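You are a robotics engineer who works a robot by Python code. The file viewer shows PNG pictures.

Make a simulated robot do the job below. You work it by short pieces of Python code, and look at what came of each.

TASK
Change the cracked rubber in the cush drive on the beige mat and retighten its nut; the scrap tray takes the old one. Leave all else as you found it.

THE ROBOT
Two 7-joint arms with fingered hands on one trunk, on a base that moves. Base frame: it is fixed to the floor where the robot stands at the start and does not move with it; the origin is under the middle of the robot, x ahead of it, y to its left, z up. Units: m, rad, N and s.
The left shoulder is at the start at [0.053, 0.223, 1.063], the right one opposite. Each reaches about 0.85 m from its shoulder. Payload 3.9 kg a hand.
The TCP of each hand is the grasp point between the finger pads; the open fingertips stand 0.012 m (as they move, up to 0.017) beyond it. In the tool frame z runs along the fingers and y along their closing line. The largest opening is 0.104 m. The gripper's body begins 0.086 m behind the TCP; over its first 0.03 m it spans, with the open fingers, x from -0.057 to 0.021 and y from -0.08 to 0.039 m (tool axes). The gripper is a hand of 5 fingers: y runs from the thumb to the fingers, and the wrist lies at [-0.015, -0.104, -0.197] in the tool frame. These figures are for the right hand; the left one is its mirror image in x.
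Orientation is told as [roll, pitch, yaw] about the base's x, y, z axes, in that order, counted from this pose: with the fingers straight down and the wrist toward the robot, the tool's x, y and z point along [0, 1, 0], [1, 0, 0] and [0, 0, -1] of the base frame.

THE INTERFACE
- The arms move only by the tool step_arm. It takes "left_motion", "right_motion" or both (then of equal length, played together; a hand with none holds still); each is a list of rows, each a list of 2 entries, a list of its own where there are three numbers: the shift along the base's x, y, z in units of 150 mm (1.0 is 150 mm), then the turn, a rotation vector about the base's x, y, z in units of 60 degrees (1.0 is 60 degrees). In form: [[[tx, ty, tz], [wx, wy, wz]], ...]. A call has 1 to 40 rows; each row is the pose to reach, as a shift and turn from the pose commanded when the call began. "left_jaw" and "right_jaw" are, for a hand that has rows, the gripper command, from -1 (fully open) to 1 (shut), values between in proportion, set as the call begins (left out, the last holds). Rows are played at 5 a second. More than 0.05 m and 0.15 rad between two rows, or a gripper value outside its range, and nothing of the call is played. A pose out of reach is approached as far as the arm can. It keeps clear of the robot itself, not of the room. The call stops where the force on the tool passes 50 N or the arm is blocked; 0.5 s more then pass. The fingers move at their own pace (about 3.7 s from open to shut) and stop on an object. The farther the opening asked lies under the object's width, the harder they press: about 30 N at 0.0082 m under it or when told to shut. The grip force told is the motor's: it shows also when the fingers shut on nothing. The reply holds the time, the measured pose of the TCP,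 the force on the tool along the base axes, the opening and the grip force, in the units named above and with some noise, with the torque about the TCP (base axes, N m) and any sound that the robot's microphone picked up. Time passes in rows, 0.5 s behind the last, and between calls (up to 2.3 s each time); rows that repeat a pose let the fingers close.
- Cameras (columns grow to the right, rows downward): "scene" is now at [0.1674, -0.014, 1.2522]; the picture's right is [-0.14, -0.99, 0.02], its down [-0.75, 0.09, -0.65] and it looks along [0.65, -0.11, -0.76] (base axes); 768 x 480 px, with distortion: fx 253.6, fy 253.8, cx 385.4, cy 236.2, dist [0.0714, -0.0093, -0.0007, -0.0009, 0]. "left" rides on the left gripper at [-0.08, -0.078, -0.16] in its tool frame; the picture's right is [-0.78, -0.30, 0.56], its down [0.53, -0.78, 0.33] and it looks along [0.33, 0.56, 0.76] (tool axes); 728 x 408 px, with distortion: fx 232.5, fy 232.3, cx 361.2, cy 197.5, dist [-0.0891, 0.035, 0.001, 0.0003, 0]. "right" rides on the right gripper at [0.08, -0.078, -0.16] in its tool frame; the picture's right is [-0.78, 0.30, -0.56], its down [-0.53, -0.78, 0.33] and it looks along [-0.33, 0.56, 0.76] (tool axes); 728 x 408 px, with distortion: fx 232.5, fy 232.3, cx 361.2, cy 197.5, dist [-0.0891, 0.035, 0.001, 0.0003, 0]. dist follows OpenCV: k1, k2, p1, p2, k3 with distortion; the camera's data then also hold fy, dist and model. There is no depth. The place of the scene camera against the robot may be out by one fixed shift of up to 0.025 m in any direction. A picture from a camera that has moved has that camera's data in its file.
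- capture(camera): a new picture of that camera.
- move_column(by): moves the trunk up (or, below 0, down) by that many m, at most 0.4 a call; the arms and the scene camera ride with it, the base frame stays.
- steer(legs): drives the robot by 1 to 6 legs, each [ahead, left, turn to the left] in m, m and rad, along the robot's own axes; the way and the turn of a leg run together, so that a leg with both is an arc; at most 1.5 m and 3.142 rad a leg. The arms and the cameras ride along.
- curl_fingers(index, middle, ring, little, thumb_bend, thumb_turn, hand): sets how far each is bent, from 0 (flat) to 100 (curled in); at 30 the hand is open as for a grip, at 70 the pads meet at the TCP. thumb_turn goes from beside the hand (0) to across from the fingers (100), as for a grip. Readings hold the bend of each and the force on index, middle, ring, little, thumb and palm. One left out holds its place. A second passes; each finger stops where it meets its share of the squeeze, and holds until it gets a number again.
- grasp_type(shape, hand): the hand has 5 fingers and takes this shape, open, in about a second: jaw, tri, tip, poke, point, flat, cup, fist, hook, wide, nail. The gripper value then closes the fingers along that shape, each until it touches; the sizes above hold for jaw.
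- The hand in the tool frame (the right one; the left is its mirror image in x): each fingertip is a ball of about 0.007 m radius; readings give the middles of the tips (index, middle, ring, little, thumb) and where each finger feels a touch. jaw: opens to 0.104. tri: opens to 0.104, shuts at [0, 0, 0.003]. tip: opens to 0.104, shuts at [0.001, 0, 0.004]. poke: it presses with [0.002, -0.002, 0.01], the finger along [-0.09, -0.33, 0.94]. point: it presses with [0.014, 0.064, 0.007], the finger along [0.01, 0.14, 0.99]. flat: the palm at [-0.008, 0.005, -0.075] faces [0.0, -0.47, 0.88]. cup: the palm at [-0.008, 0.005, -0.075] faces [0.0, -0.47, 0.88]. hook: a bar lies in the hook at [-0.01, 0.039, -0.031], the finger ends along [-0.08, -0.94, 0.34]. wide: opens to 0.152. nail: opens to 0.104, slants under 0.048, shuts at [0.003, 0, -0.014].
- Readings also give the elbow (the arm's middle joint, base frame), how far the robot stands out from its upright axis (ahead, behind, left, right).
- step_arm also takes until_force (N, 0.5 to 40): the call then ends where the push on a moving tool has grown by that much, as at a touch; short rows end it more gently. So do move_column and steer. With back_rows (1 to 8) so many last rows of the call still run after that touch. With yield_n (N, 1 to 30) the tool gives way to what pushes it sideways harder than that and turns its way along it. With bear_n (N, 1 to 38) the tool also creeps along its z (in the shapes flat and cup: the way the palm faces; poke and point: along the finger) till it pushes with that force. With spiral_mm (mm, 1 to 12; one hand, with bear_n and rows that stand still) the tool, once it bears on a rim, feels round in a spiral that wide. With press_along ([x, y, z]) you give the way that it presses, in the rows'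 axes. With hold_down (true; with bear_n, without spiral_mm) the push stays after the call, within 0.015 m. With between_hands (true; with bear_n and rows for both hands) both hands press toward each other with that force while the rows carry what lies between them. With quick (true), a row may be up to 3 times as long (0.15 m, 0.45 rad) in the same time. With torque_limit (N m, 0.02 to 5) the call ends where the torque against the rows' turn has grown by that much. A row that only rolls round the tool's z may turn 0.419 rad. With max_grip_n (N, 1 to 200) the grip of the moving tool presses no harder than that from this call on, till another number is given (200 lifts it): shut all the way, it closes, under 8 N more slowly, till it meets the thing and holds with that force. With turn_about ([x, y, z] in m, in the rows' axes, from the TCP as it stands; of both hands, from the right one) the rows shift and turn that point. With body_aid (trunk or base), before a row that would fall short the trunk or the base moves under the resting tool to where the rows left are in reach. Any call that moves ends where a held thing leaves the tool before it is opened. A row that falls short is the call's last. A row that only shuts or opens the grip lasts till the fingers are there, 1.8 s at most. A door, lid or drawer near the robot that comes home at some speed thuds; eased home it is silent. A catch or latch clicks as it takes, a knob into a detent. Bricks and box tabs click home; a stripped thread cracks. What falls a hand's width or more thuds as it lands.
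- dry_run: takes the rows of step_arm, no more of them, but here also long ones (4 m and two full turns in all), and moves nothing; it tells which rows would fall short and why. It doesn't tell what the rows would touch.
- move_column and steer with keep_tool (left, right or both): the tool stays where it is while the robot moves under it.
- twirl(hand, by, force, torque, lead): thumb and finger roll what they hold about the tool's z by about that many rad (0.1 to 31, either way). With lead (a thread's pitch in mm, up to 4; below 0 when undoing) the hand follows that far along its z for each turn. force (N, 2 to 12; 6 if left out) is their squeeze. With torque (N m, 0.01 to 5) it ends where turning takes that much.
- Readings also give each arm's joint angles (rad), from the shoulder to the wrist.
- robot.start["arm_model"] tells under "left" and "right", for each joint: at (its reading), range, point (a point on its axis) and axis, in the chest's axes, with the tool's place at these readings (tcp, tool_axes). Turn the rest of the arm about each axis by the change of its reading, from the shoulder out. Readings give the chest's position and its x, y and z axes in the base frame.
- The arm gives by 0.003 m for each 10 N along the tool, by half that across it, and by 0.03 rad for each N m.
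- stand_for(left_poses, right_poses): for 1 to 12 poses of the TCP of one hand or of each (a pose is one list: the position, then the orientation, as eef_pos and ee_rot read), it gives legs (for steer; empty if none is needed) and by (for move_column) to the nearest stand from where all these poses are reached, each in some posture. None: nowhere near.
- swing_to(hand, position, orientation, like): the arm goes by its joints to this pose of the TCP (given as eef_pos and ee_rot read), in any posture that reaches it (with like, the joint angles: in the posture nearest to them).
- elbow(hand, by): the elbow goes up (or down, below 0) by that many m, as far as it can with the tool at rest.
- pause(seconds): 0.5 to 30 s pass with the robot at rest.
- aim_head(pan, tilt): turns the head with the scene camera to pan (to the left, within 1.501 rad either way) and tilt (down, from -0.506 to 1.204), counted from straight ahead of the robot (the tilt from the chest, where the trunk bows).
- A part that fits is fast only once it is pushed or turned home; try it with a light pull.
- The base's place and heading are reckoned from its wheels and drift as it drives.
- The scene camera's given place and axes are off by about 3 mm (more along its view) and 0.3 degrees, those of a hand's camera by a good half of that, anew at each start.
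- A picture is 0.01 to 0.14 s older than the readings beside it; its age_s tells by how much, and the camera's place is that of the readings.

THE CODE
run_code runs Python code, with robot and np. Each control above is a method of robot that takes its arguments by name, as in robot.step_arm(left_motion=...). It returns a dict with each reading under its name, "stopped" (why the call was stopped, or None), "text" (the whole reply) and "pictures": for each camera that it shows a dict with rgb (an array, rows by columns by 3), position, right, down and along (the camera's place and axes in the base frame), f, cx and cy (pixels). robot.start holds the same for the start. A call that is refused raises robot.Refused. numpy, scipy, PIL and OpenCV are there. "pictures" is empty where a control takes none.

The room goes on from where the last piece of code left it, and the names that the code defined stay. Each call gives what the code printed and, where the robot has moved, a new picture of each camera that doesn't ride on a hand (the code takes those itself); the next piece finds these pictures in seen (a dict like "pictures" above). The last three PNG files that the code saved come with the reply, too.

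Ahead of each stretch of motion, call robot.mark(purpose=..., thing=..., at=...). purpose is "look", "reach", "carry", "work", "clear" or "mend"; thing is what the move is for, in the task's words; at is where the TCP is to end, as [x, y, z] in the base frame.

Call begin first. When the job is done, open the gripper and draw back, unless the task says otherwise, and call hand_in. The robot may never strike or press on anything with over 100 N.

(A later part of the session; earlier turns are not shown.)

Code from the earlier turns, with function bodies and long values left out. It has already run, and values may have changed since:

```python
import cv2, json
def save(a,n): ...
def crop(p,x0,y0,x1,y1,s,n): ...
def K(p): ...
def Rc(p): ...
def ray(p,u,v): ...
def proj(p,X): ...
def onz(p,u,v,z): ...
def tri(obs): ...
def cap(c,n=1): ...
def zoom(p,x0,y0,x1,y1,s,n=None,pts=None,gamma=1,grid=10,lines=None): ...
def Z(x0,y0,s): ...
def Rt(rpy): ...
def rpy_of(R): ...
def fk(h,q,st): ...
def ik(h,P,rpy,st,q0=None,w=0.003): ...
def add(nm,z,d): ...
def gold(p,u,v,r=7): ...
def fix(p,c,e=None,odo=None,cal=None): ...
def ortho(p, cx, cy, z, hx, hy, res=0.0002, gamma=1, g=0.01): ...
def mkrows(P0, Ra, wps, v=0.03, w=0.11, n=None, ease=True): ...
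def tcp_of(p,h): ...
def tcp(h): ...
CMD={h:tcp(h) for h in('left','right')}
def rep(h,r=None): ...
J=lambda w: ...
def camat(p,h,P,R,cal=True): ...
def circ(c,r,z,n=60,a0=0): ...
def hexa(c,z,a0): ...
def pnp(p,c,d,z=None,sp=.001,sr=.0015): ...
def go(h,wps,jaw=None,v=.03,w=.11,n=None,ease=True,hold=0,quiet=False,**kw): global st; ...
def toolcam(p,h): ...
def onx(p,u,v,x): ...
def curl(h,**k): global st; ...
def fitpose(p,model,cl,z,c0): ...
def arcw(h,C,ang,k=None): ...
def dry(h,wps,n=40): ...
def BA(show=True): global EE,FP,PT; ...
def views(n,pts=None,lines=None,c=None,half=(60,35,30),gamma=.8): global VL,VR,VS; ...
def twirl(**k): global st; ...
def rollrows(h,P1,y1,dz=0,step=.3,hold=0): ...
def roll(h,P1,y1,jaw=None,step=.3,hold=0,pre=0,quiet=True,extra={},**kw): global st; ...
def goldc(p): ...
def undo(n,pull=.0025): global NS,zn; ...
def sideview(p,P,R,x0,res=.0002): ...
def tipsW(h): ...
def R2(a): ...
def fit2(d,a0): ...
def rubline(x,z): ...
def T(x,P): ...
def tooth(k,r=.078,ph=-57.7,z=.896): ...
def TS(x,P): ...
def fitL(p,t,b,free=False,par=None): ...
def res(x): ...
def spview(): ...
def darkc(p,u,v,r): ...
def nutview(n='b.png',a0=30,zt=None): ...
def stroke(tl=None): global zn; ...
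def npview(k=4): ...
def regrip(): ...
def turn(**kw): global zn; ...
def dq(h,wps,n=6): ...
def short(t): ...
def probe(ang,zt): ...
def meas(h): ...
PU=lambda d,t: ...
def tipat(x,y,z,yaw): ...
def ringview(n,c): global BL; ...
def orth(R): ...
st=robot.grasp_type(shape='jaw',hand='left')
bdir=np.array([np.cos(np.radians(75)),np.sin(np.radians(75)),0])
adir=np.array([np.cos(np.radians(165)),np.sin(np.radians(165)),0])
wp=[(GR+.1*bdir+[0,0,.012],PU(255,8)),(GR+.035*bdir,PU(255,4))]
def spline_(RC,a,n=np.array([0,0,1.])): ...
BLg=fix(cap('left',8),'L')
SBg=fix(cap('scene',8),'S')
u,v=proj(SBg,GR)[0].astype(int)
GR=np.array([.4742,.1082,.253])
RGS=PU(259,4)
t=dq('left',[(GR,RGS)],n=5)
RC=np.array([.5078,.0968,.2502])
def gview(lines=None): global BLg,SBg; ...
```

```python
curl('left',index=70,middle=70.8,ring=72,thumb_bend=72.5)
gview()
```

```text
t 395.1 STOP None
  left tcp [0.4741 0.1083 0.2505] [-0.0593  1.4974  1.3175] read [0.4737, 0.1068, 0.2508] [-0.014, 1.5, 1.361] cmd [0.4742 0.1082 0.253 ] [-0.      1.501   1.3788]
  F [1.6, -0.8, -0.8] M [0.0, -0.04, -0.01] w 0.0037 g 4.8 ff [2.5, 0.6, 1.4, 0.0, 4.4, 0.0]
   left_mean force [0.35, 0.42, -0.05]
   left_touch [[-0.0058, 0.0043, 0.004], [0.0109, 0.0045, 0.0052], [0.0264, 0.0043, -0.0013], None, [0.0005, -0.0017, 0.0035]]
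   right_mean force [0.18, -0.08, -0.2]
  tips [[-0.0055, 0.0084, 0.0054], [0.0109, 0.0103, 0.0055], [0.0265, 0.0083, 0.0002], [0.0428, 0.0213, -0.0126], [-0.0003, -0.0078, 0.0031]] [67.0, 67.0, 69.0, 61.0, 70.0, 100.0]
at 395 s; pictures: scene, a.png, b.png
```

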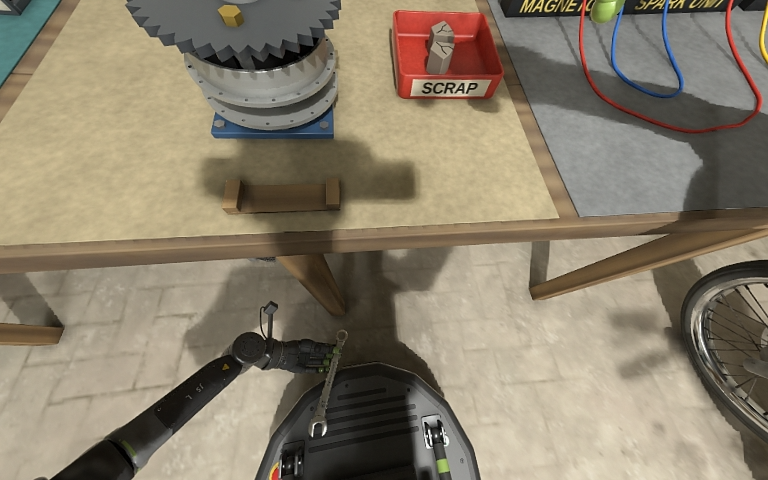

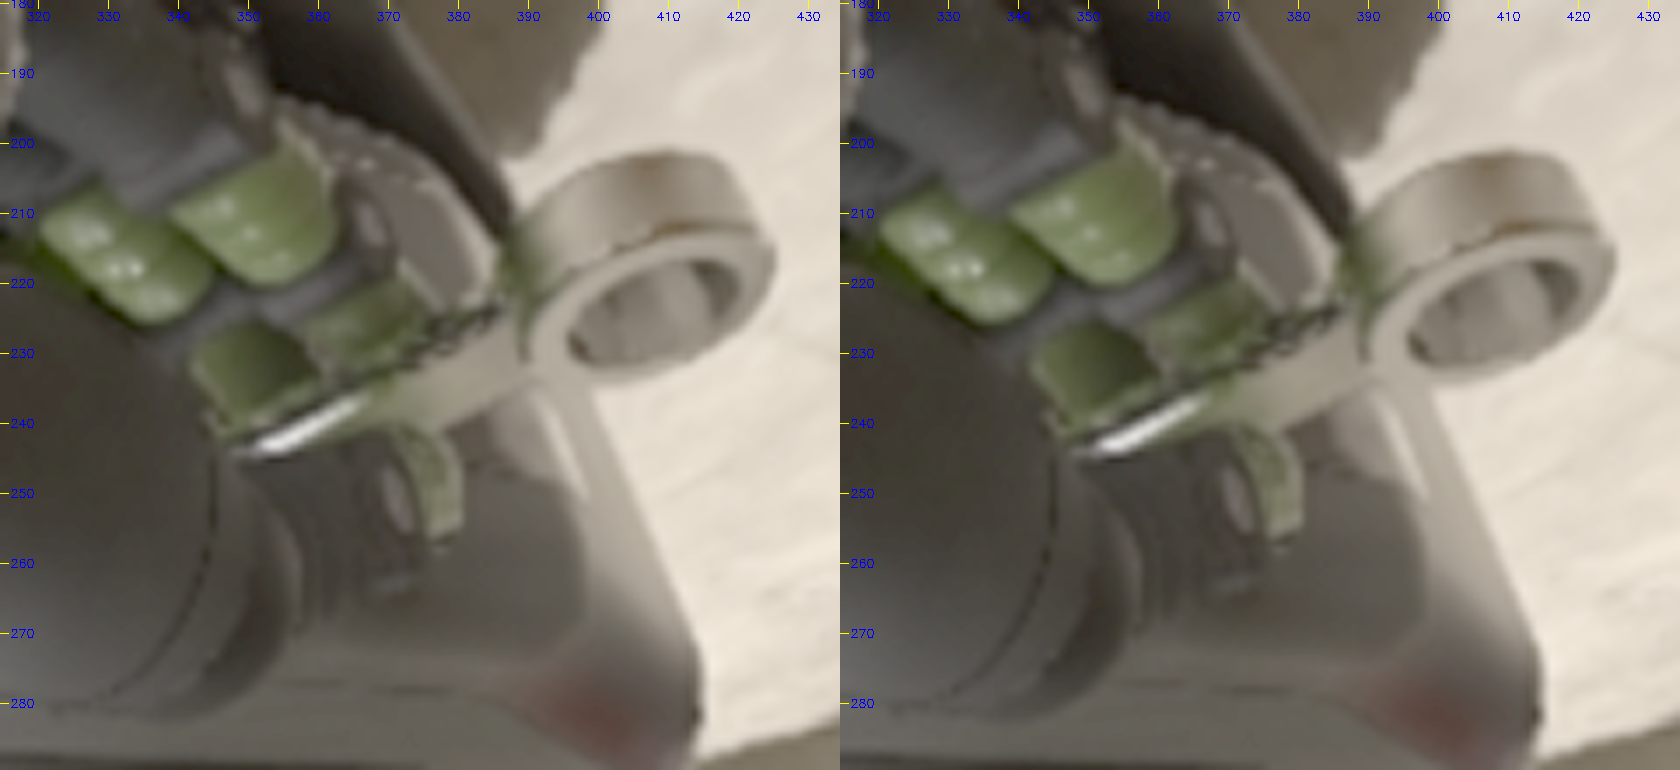

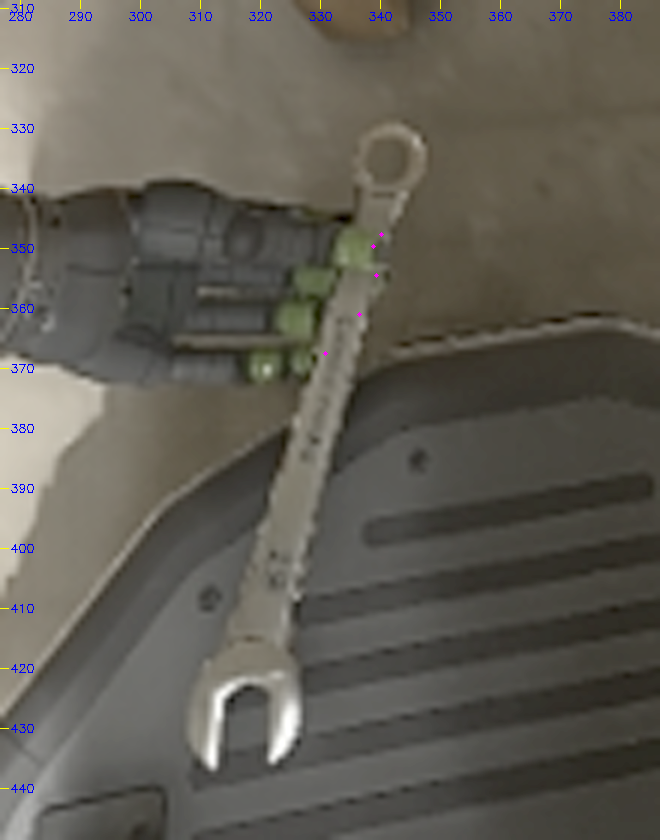

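```python
go('left',[(GR+[0,0,.001],RGS)],jaw=1,n=1,hold=5,max_grip_n=24)
print(st['left_fingertips'],st['left_bend'],st['left_shape'])
gview()
```

```text
t 396.5 STOP None
  left tcp [0.4729 0.1091 0.2523] [-0.0333  1.499   1.3433] read [0.4741, 0.1072, 0.2526] [-0.027, 1.498, 1.348] cmd [0.4742 0.1082 0.254 ] [-0.      1.501   1.3788]
  F [0.8, 0.0, 0.4] M [-0.07, -0.14, -0.04] w 0.0 g 23.8 ff [14.1, 6.3, 1.7, 2.8, 22.9, 0.0]
   left_mean force [-0.09, -0.11, -0.14]
   left_touch [[-0.0066, 0.0026, 0.004], [0.0116, 0.0032, 0.0038], [0.0273, 0.0018, -0.0003], [0.0431, 0.0021, -0.0118], [0.0002, -0.0022, 0.0022]]
   right_mean force [0.02, 0.1, 0.0]
   left joints allow a turn about the tool's z of [0.524, -1.047]
[[-0.0073, 0.0081, 0.0046], [0.0123, 0.0072, 0.0052], [0.0262, 0.0065, -0.0013], [0.0431, 0.0055, -0.0122], [-0.0002, -0.0064, 0.0021]] [68.0, 69.0, 70.0, 71.0, 70.0, 100.0] jaw
at 397 s; pictures: scene, a.png, b.png
```

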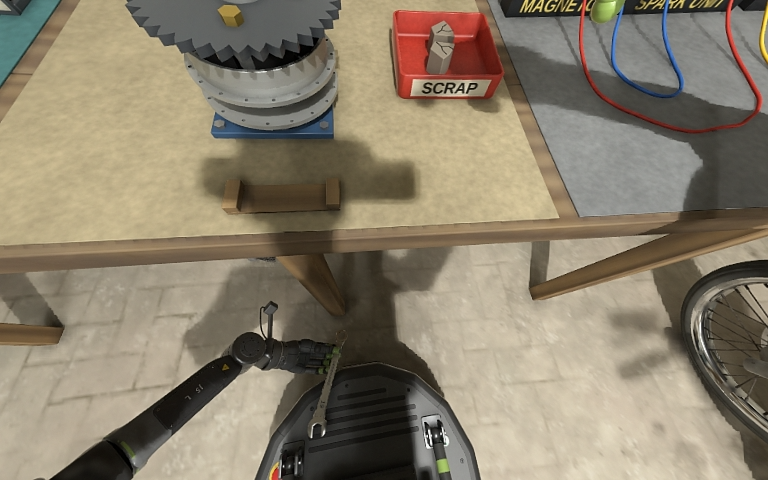

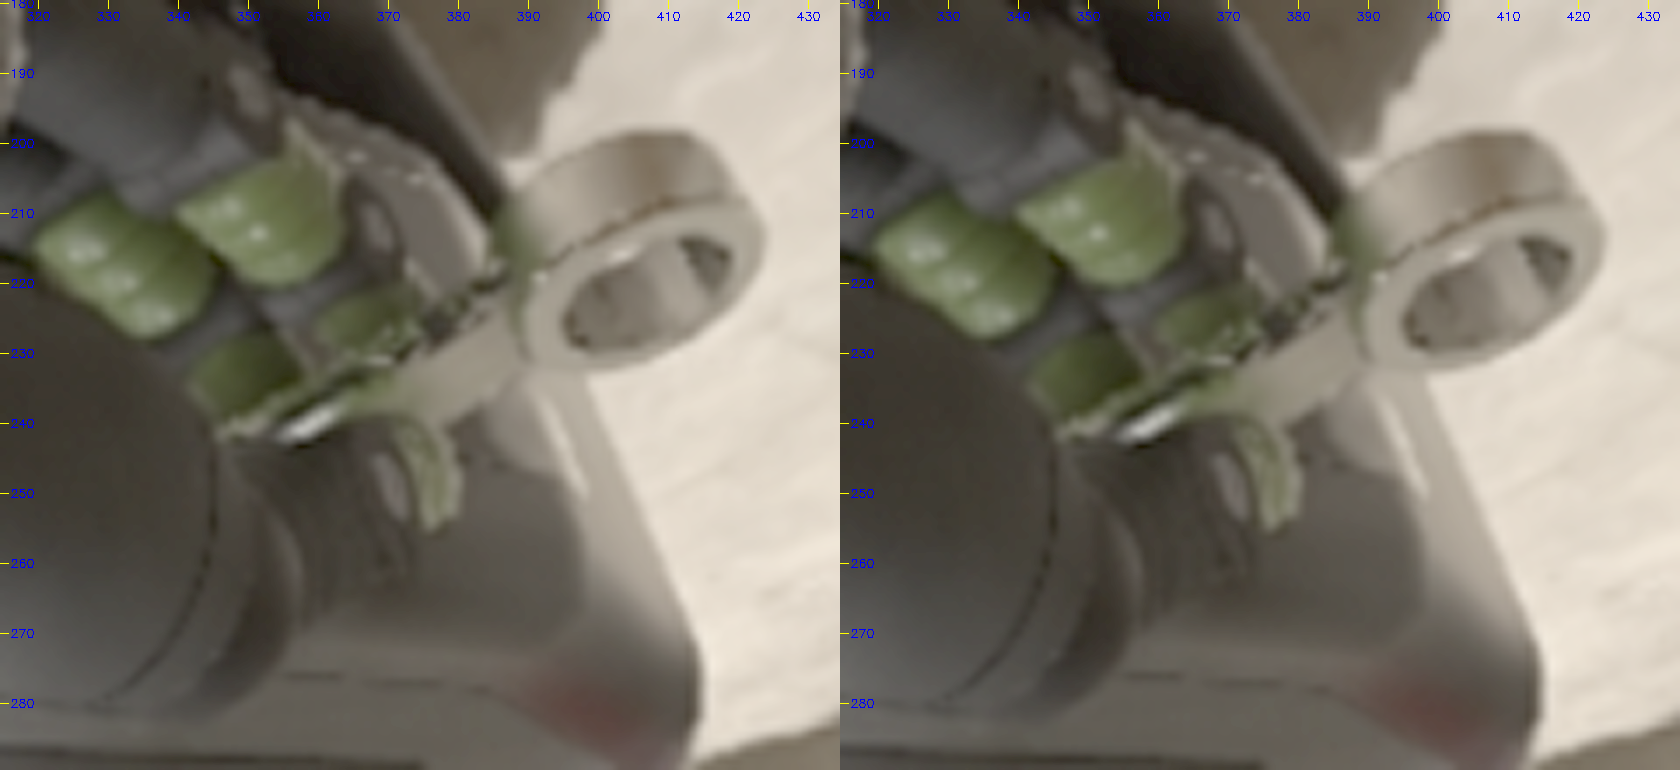

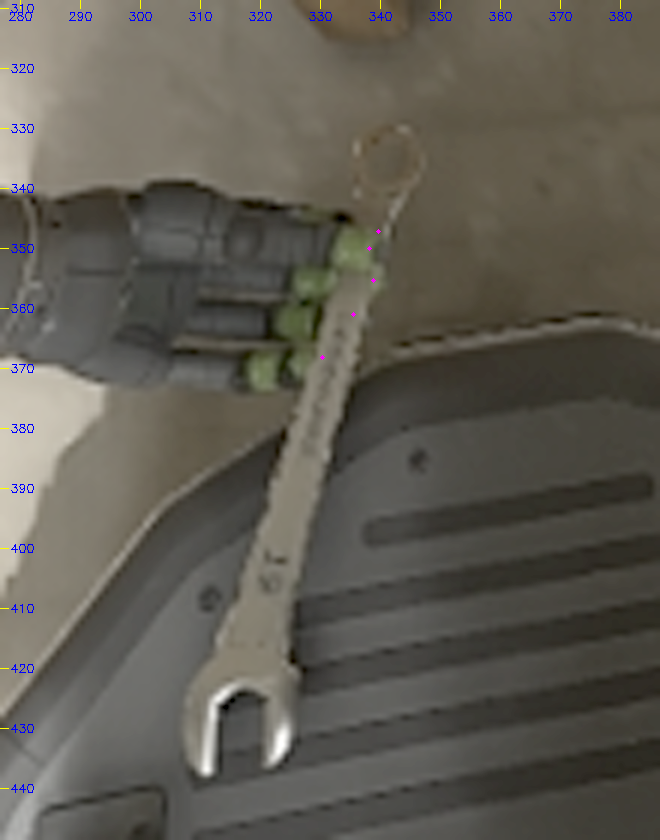

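```python
G0=BLg
robot.mark(purpose='carry',thing='spanner',at=[.78,.26,.92])
go('left',[(GR+[0,0,.015],RGS),(GR+[-.012,.008,.05],RGS)],v=.006,until_force=8)
print(st['left_fingertips'],st['left_joint angles'])
gview();G1=BLg
save(np.hstack([zoom(p,315,180,435,290,7,gamma=.55) for p in (G0,G1)]),'a.png')
save(cv2.resize(G1['rgb'],None,fx=2,fy=2,interpolation=cv2.INTER_CUBIC),'c.png')
```

```text
t 399.2 STOP None
  left tcp [0.4609 0.1151 0.3006] [-0.0513  1.4994  1.3246] read [0.462, 0.1146, 0.301] [-0.029, 1.499, 1.345] cmd [0.4622 0.1162 0.303 ] [-0.      1.501   1.3788]
  F [-0.2, 0.6, -1.8] M [-0.07, -0.13, -0.01] w 0.0 g 23.9 ff [14.7, 5.6, 2.4, 3.0, 24.3, 0.0]
   left_touch [[-0.0088, 0.0036, 0.0039], [0.011, 0.0029, 0.0038], [0.0259, 0.002, -0.0007], [0.0442, 0.003, -0.0116], [0.0002, -0.0015, 0.0019]]
   left joints allow a turn about the tool's z of [0.698, -1.571]
[[-0.0081, 0.008, 0.0032], [0.0123, 0.0072, 0.0052], [0.027, 0.0064, 0.0005], [0.0443, 0.0065, -0.0113], [-0.0002, -0.0064, 0.0021]] [0.436, 0.661, -0.958, 1.45, -1.538, 0.754, -1.798]
at 399 s; pictures: scene, b.png, a.png, c.png
```

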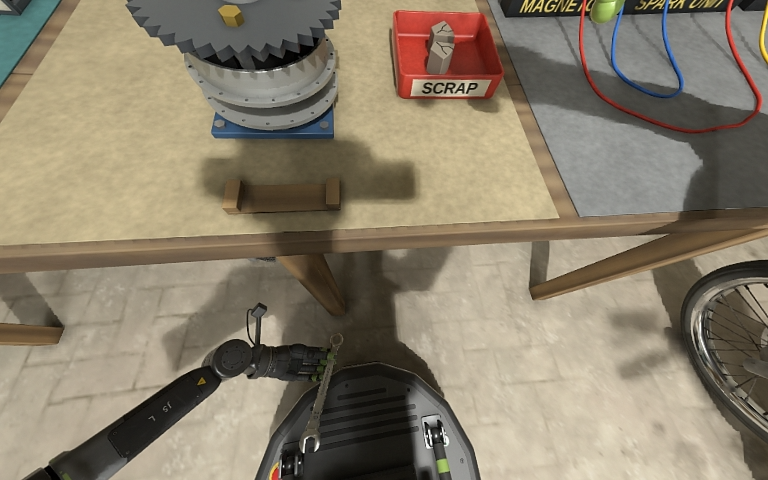

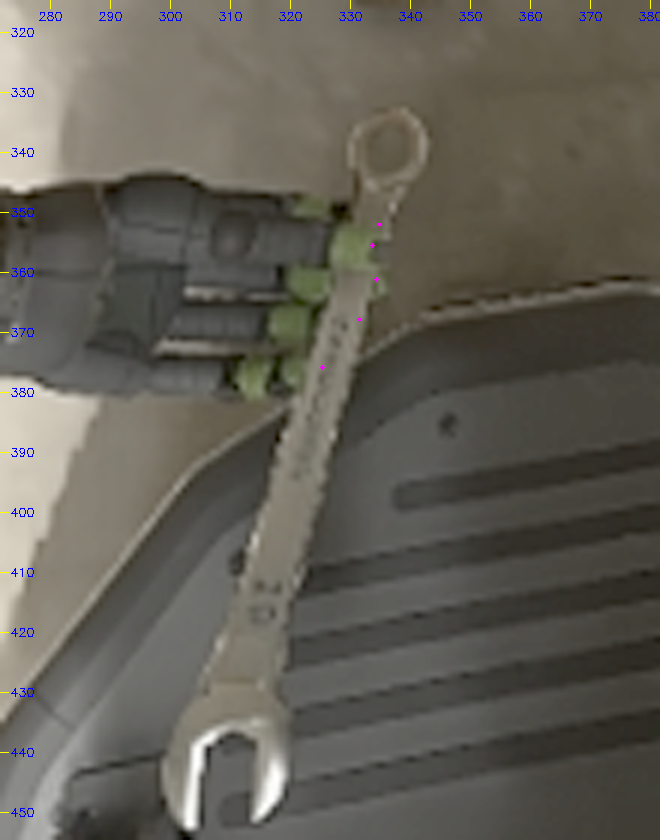

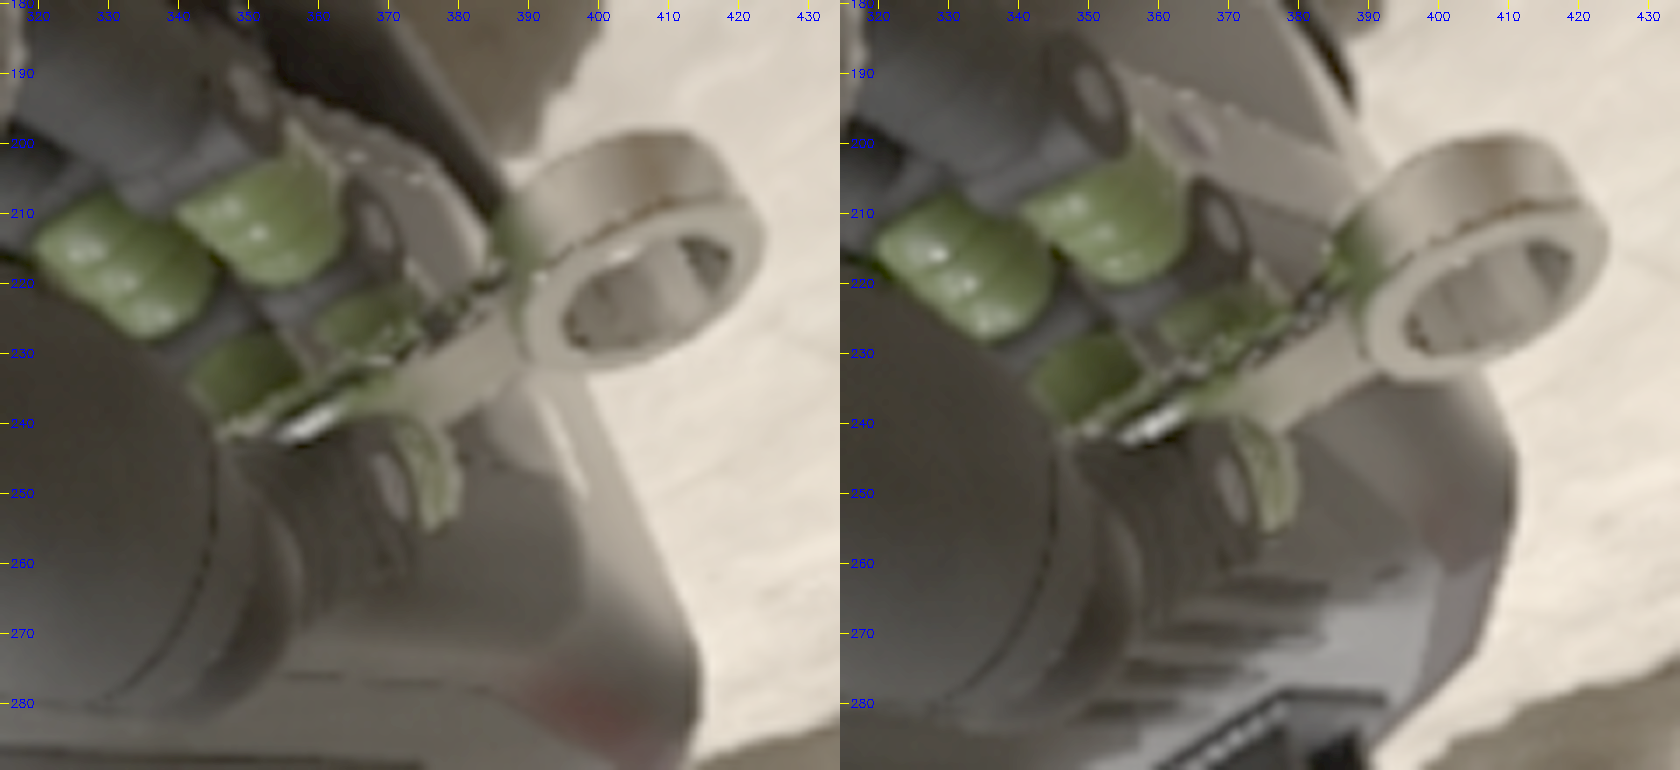

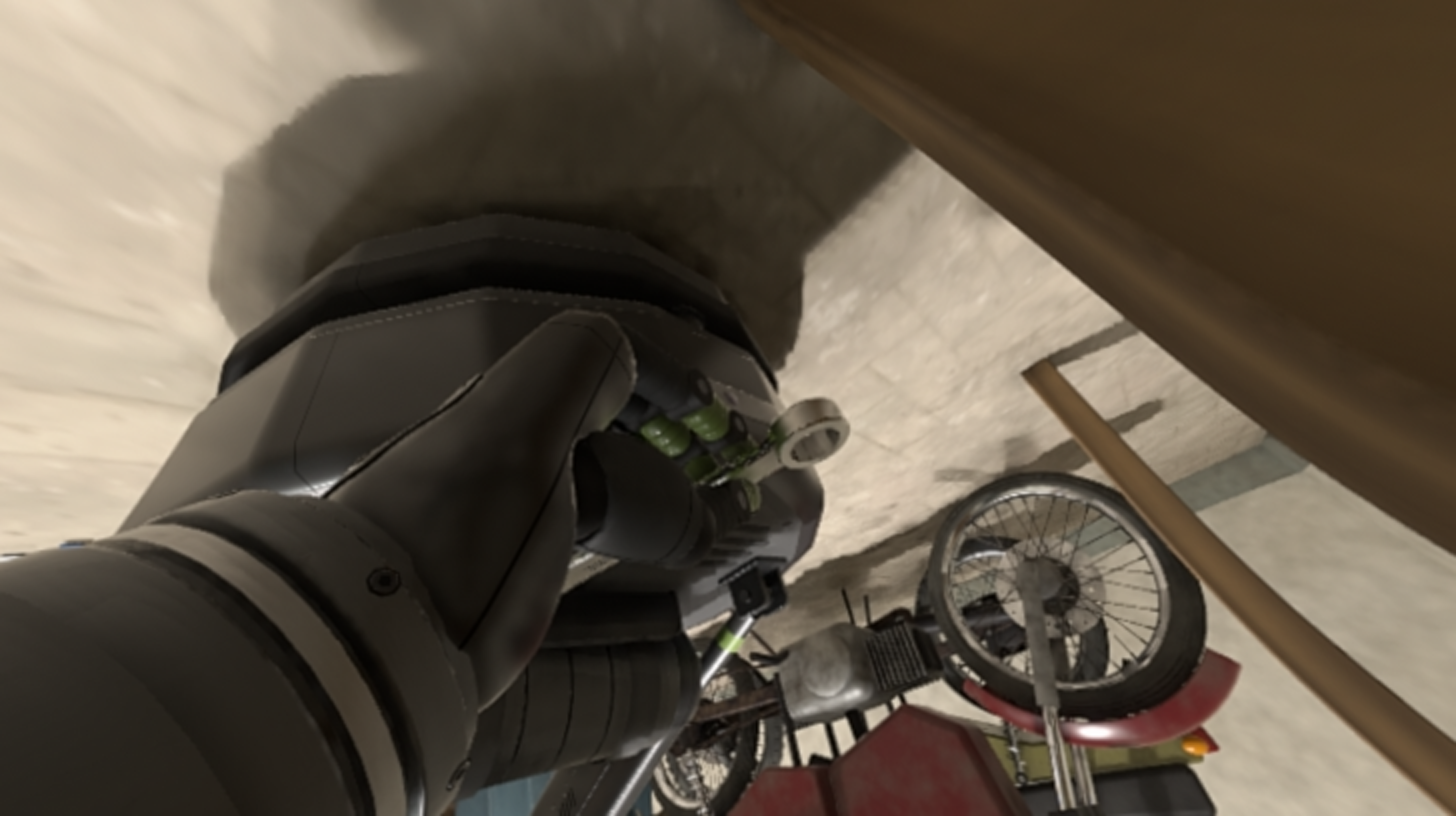

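```python
st=robot.move_column(by=.145);CMD['left']=meas('left');CMD['right']=meas('right');rep('left');rep('right')
print(st['chest position'],st['left_joint angles'],st['left_elbow'])
W2=[([.43,.26,.58],PU(272,6)),([.42,.38,.72],PU(295,8)),([.45,.44,.88],PU(315,10)),([.56,.43,.97],PU(330,10)),([.70,.36,.98],PU(345,10)),([.777,.305,.95],PU(353,10))]
print(dq('left',W2,n=40))
q=np.array(st['left_joint angles'])
for P,r in W2:
    q,e,m=ik('left',np.array(P),r,st,q);R=Rt(r);print(np.round(q,2),round(e,4),round(m,2),'elbow',np.round(fk('left',q,st)[2][3],3),'cam',np.round(P+R@[-.08,-.078,-.16],3),'jaw',np.round(P+R@[.18,0,-.025],3))
G2=fix(cap('left',8),'L');save(np.hstack([zoom(p,315,180,435,290,7,gamma=.55) for p in (G1,G2)]),'a.png')
```

```text
t 401.6 STOP None
  left tcp [0.4616 0.1166 0.4453] [-0.0558  1.4984  1.3248] read [0.4625, 0.1143, 0.4452] [-0.049, 1.5, 1.333] cmd [0.462  0.1154 0.4453] [-0.0524  1.4992  1.3289]
  F [-0.2, -0.9, -2.2] M [-0.08, -0.09, -0.05] w 0.0 g 24.2 ff [16.1, 7.7, 2.9, 1.9, 23.1, 0.0]
   left_touch [[-0.0005, 0.0037, 0.0039], [0.0076, 0.0043, 0.004], [0.0255, 0.001, -0.0013], [0.0414, 0.0002, -0.0116], [0.0019, -0.0018, 0.0015]]
t 401.6 STOP None
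  right tcp [ 0.621  -0.1314  1.0835] [ 0.0023 -0.0006  0.307 ] read [0.6197, -0.131, 1.084] [0.003, 0.0, 0.305] cmd [ 0.6204 -0.1312  1.0837] [ 0.0026 -0.0003  0.306 ]
  F [0.6, 0.7, 1.4] M [-0.03, -0.02, 0.02] w 0.0002 g 0.0 ff [0.0, 0.0, 0.0, 0.1, 0.0, 0.0]
   left_touch [[-0.0005, 0.0037, 0.0039], [0.0076, 0.0043, 0.004], [0.0255, 0.001, -0.0013], [0.0414, 0.0002, -0.0116], [0.0019, -0.0018, 0.0015]]
[0.1851, 0.0504, 1.0673] [0.367, 0.508, -1.016, 1.08, -1.36, 0.846, -1.986] [0.3, 0.4171, 0.7778]
every row is in reach
left fingertips at the last pose, as now bent (base frame): [[0.779, 0.306, 0.943], [0.779, 0.295, 0.944], [0.772, 0.278, 0.945], [0.758, 0.264, 0.948], [0.779, 0.303, 0.958]]
[ 0.01  1.12 -0.76  1.74 -1.17  0.68 -1.81] 0.0 0.78 elbow [0.217 0.562 0.908] cam [0.505 0.414 0.674] jaw [0.249 0.279 0.583]
[-0.67  0.57  0.69  2.08 -1.52  1.4  -1.42] 0.0 0.44 elbow [0.037 0.461 0.869] cam [0.43  0.548 0.82 ] jaw [0.246 0.326 0.723]
[-0.66  0.66  1.2   2.28 -1.35  1.55 -0.82] 0.0 0.23 elbow [0.049 0.489 0.887] cam [0.405 0.598 0.985] jaw [0.305 0.33  0.884]
[-0.41  1.07  1.07  2.3  -1.49  1.43 -0.16] 0.0 0.22 elbow [0.157 0.569 0.938] cam [0.475 0.571 1.075] jaw [0.449 0.286 0.974]
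[-0.25  1.95  0.42  2.17 -1.76  0.73  0.72] 0.0 0.34 elbow [0.291 0.574 1.172] cam [0.582 0.475 1.085] jaw [0.63  0.193 0.984]
[-0.71  2.27  0.74  1.98 -2.    0.74  1.2 ] 0.0 0.3 elbow [0.402 0.514 1.194] cam [0.644 0.402 1.055] jaw [0.731 0.129 0.954]
at 402 s; pictures: scene, a.png
```

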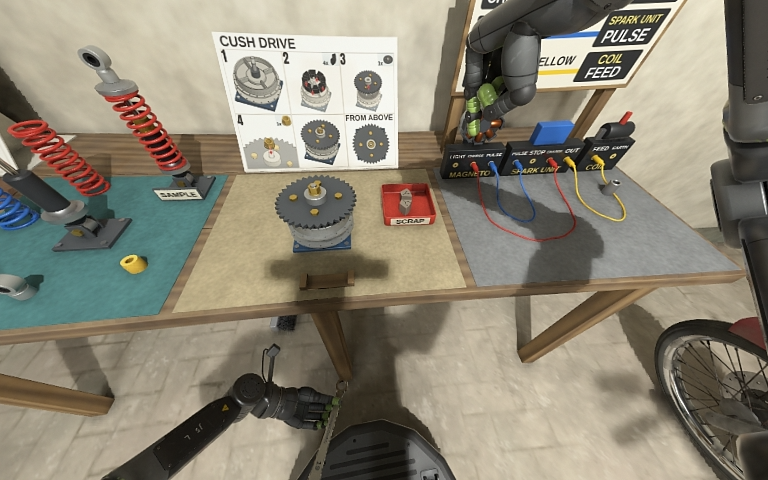

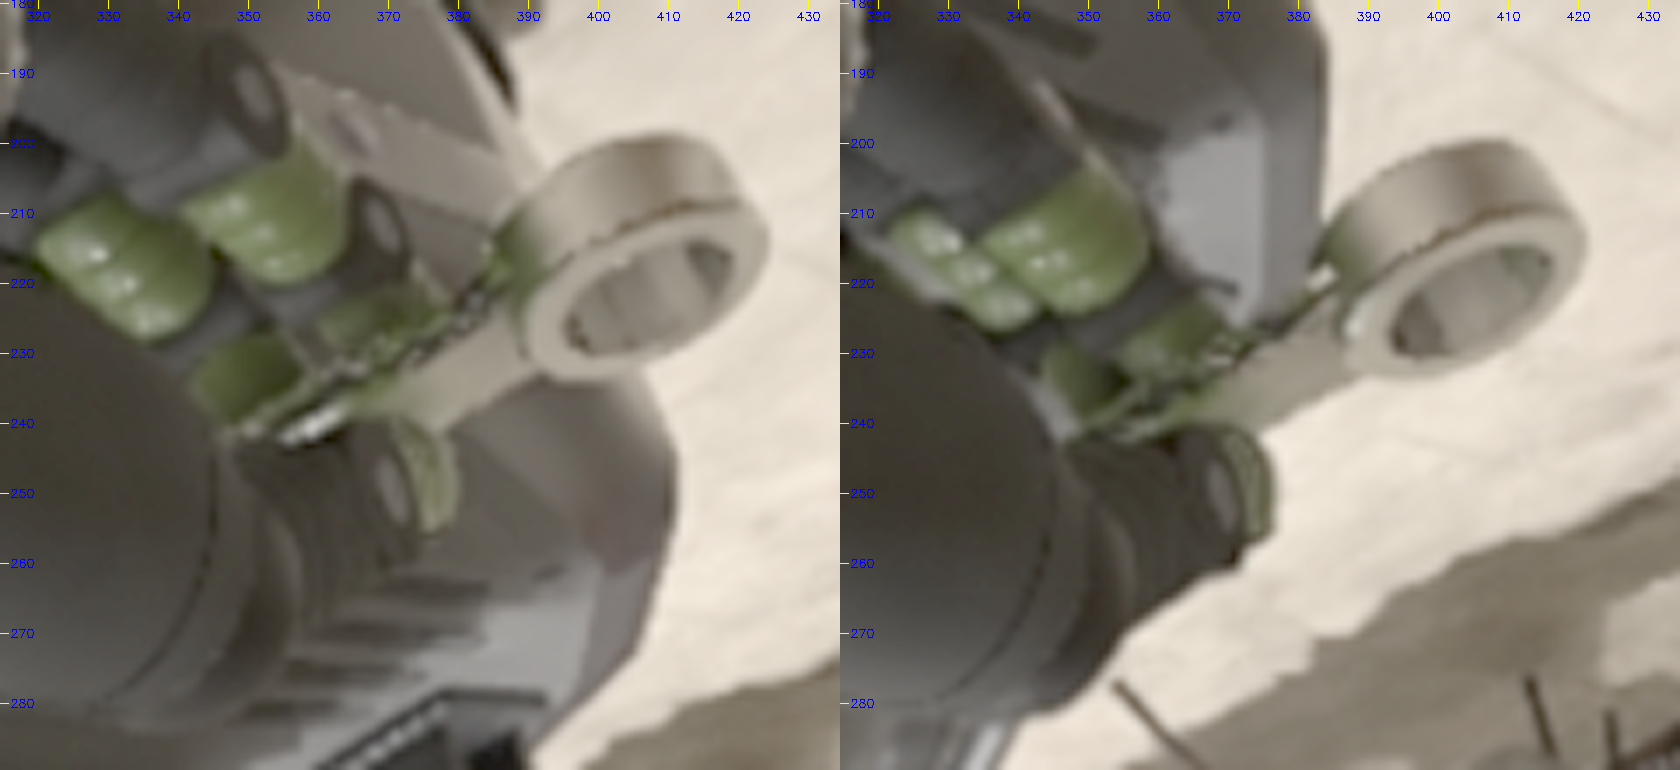

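```python
print(st['left_fingertips'],st['left_bend'])
st=robot.pause(seconds=2);rep('left');print(st['left_fingertips'],st['left_bend'])
G3=fix(cap('left',8),'L');save(np.hstack([zoom(p,315,180,435,290,7,gamma=.55) for p in (G2,G3)]),'a.png')
```

```text
[[-0.0007, 0.0076, 0.0041], [0.0102, 0.0074, 0.0046], [0.0265, 0.0057, 0.0], [0.0424, 0.0049, -0.0113], [0.0021, -0.0066, 0.0017]] [69.0, 69.0, 70.0, 71.0, 70.0, 100.0]
t 403.6 STOP None
  left tcp [0.462  0.1159 0.4454] [-0.1023  1.4993  1.2764] read [0.4633, 0.115, 0.4467] [-0.066, 1.5, 1.312] cmd [0.462  0.1154 0.4453] [-0.0524  1.4992  1.3289]
  F [0.1, 0.2, -1.8] M [-0.06, -0.11, 0.05] w 0.0 g 24.1 ff [13.1, 5.4, 2.6, 2.4, 22.0, 0.0]
   left_mean force [0.22, 0.1, -1.66]
   left_touch [[-0.0055, 0.0043, 0.0043], [0.0101, 0.0029, 0.0042], [0.0256, 0.0021, -0.0004], [0.0435, 0.0012, -0.0116], [0.0018, -0.002, 0.0021]]
   right_mean force [0.05, -0.02, -0.04]
[[-0.0051, 0.0081, 0.0043], [0.0112, 0.0083, 0.005], [0.0276, 0.0069, -0.0003], [0.0439, 0.0045, -0.012], [0.0011, -0.0074, 0.0015]] [68.0, 69.0, 70.0, 71.0, 70.0, 100.0]
at 404 s; pictures: scene, a.png
```

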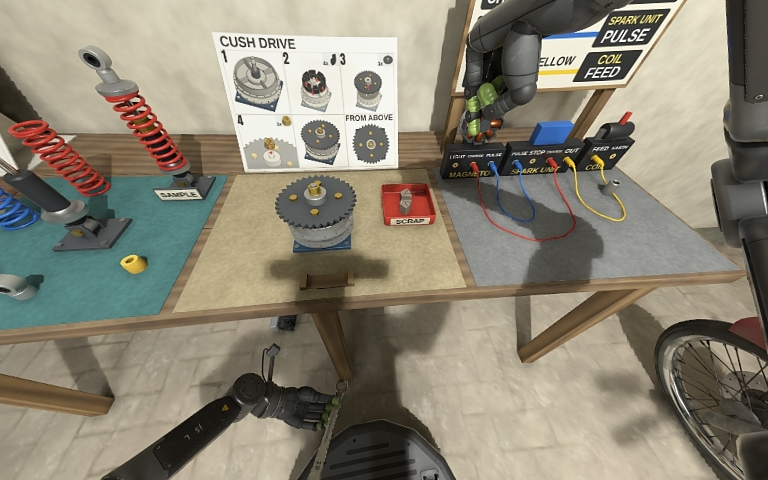

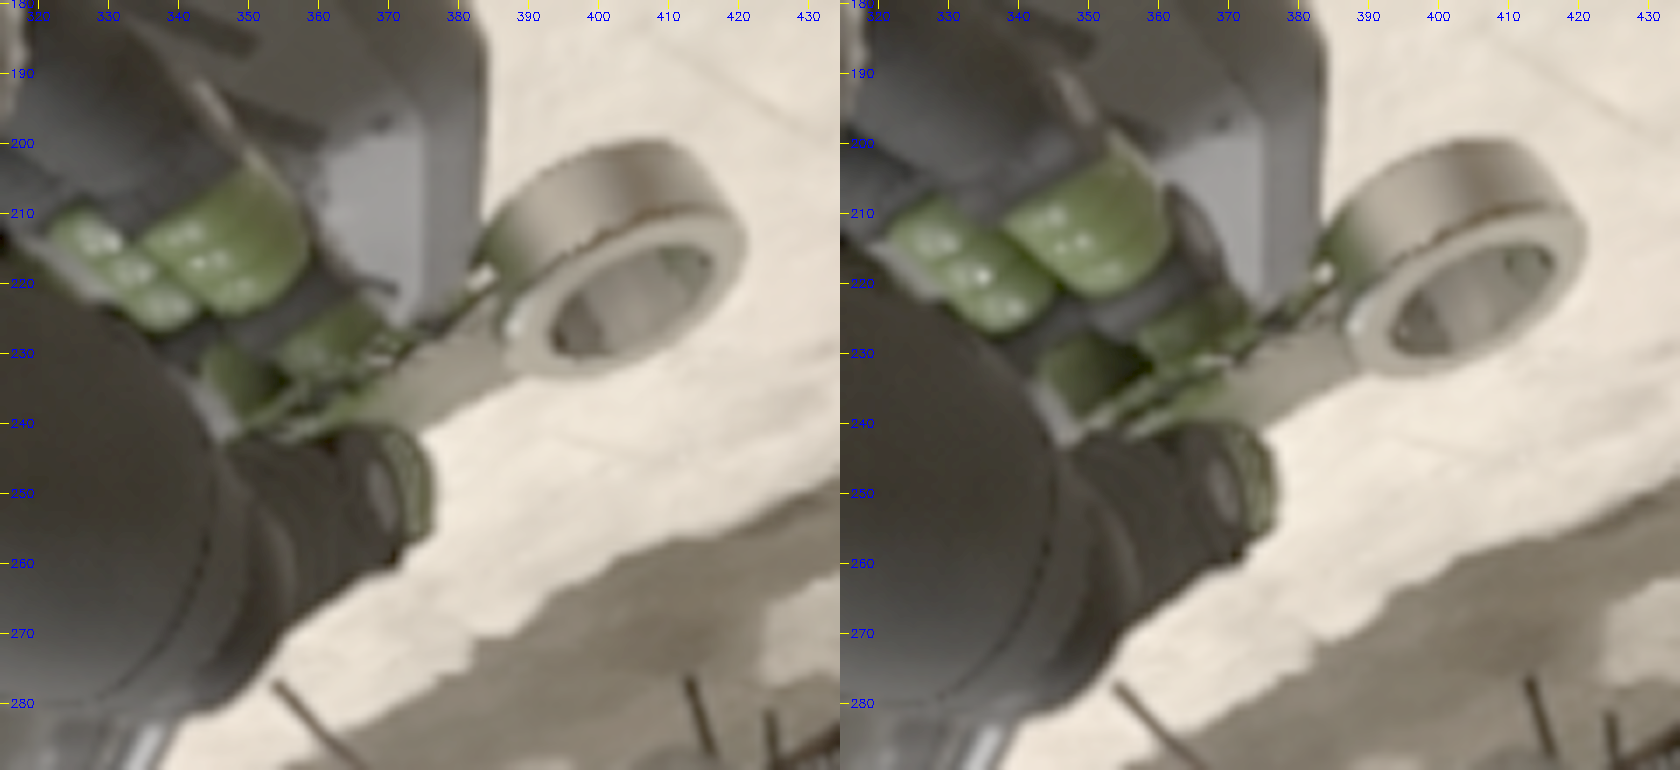

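```python
W2=[([.425,.26,.58],PU(272,6)),([.42,.38,.72],PU(295,8)),([.45,.44,.88],PU(315,10)),([.56,.43,.97],PU(330,10)),([.70,.37,.985],PU(345,10)),([.775,.312,.955],PU(353,10))]
go('left',W2,n=40)
print(st['left_fingertips'],st['left_joint angles'],st['left_elbow'])
G4=fix(cap('left',8),'L');SG4=fix(cap('scene',8),'S');RG4=fix(cap('right',8),'R')
save(np.hstack([zoom(p,315,180,435,290,7,gamma=.55) for p in (G3,G4)]),'a.png')
save(zoom(SG4,180,130,350,230,8,gamma=.7),'b.png');save(cv2.resize(RG4['rgb'],None,fx=2,fy=2,interpolation=cv2.INTER_CUBIC),'c.png')
```

```text
t 413.5 STOP None
  left tcp [0.7765 0.3133 0.9548] [-0.0057  1.4     3.0122] read [0.7755, 0.3115, 0.9563] [0.006, 1.402, 3.026] cmd [0.775 0.312 0.955] [0.     1.3963 3.0194]
  F [0.9, 0.1, -1.8] M [0.11, -0.03, -0.01] w 0.0 g 24.2 ff [12.8, 4.7, 2.7, 1.5, 20.2, 0.0]
   left_touch [[-0.0045, 0.0078, 0.0037], [0.0113, 0.0048, 0.004], [0.0258, 0.0021, -0.001], [0.0439, 0.0009, -0.0128], [-0.0014, 0.001, 0.0025]]
   left joints allow a turn about the tool's z of [1.571, -1.222]
[[-0.0043, 0.0115, 0.004], [0.0117, 0.0092, 0.0051], [0.0276, 0.0069, -0.0003], [0.0451, 0.0048, -0.0114], [-0.0017, -0.0033, 0.0019]] [-0.819, 2.175, 0.918, 1.993, -2.007, 0.845, 1.103] [0.3951, 0.5347, 1.1649]
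at 414 s; pictures: scene, a.png, b.png, c.png
```

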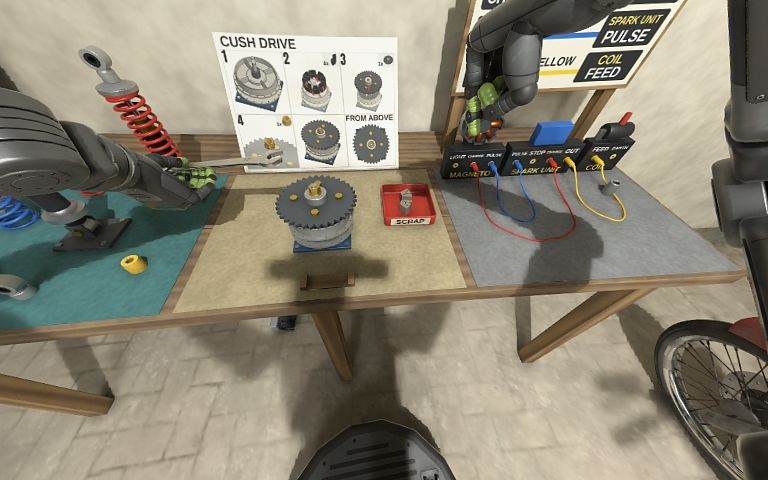

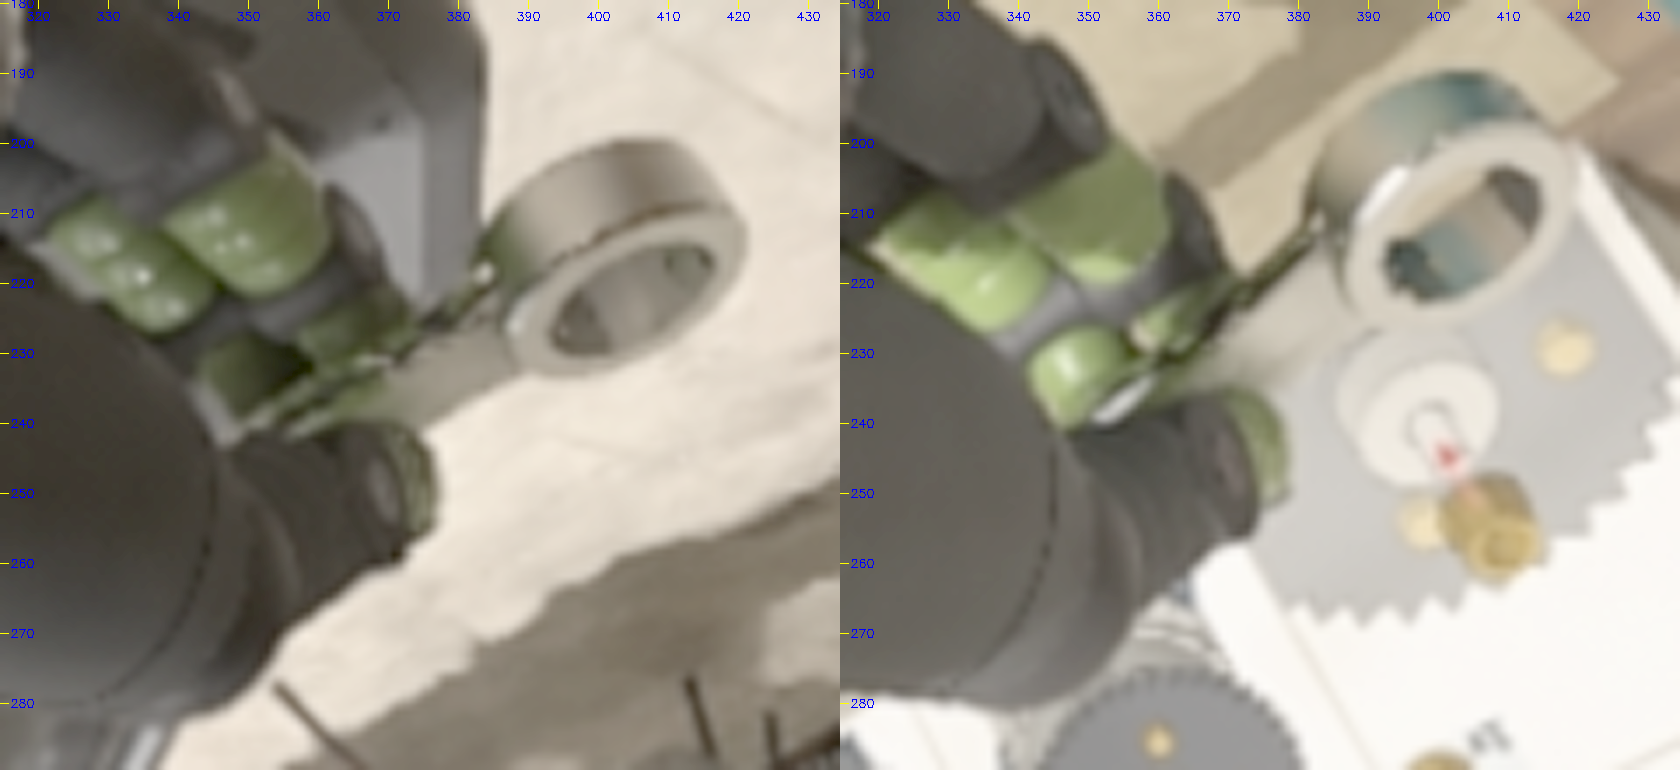

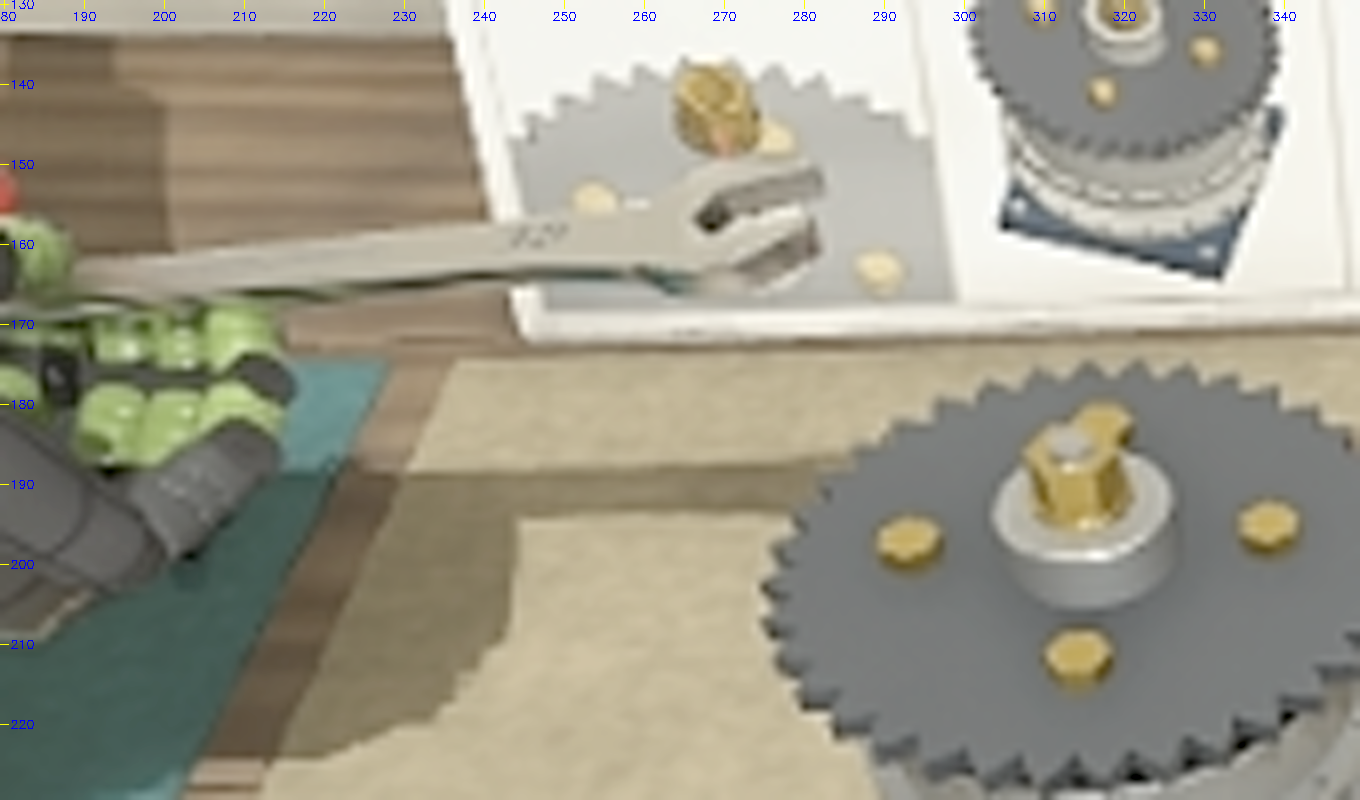

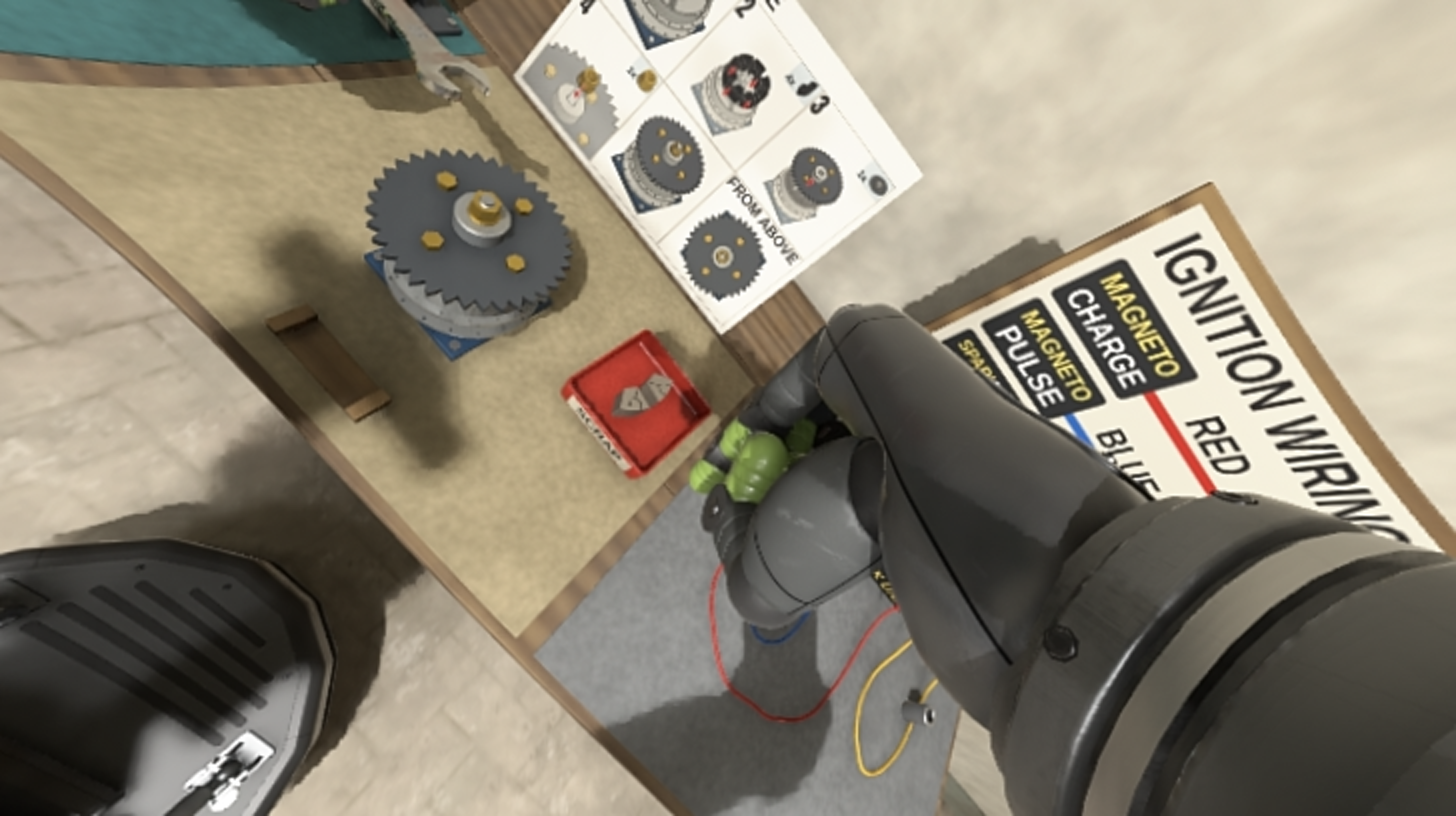

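```python
print(st['left_bend'])
curl('left',little=72)
G5=fix(cap('left',8),'L');SG5=fix(cap('scene',8),'S');RG5=fix(cap('right',8),'R')
save(np.hstack([zoom(p,315,180,435,290,7,gamma=.55) for p in (G4,G5)]),'a.png')
save(zoom(SG5,160,130,340,220,9,gamma=.7),'b.png');save(zoom(RG5,160,0,300,130,8,gamma=.7),'c.png')
```

```text
[65.0, 67.0, 70.0, 71.0, 71.0, 100.0]
t 415.2 STOP None
  left tcp [0.7744 0.3114 0.9567] [0.0044 1.399  3.0206] read [0.7745, 0.3105, 0.9559] [0.006, 1.4, 3.026] cmd [0.775 0.312 0.955] [0.     1.3963 3.0194]
  F [0.2, -0.6, -1.6] M [0.11, -0.02, -0.02] w 0.0008 g 19.8 ff [11.0, 5.3, 2.8, 2.0, 19.6, 0.0]
   left_mean force [-0.22, 0.0, -1.91]
   left_touch [[-0.0054, 0.0092, 0.0036], [0.0101, 0.0044, 0.0046], [0.0257, 0.0022, -0.0024], [0.0387, 0.0001, -0.014], [-0.0009, 0.0022, 0.002]]
   right_mean force [0.05, 0.05, 0.0]
  tips [[-0.0036, 0.0131, 0.0053], [0.0108, 0.0089, 0.0049], [0.027, 0.0072, -0.0015], [0.0397, 0.0033, -0.0152], [-0.0024, -0.0014, 0.0013]] [64.0, 67.0, 71.0, 72.0, 72.0, 100.0]
at 415 s; pictures: scene, a.png, b.png, c.png
```

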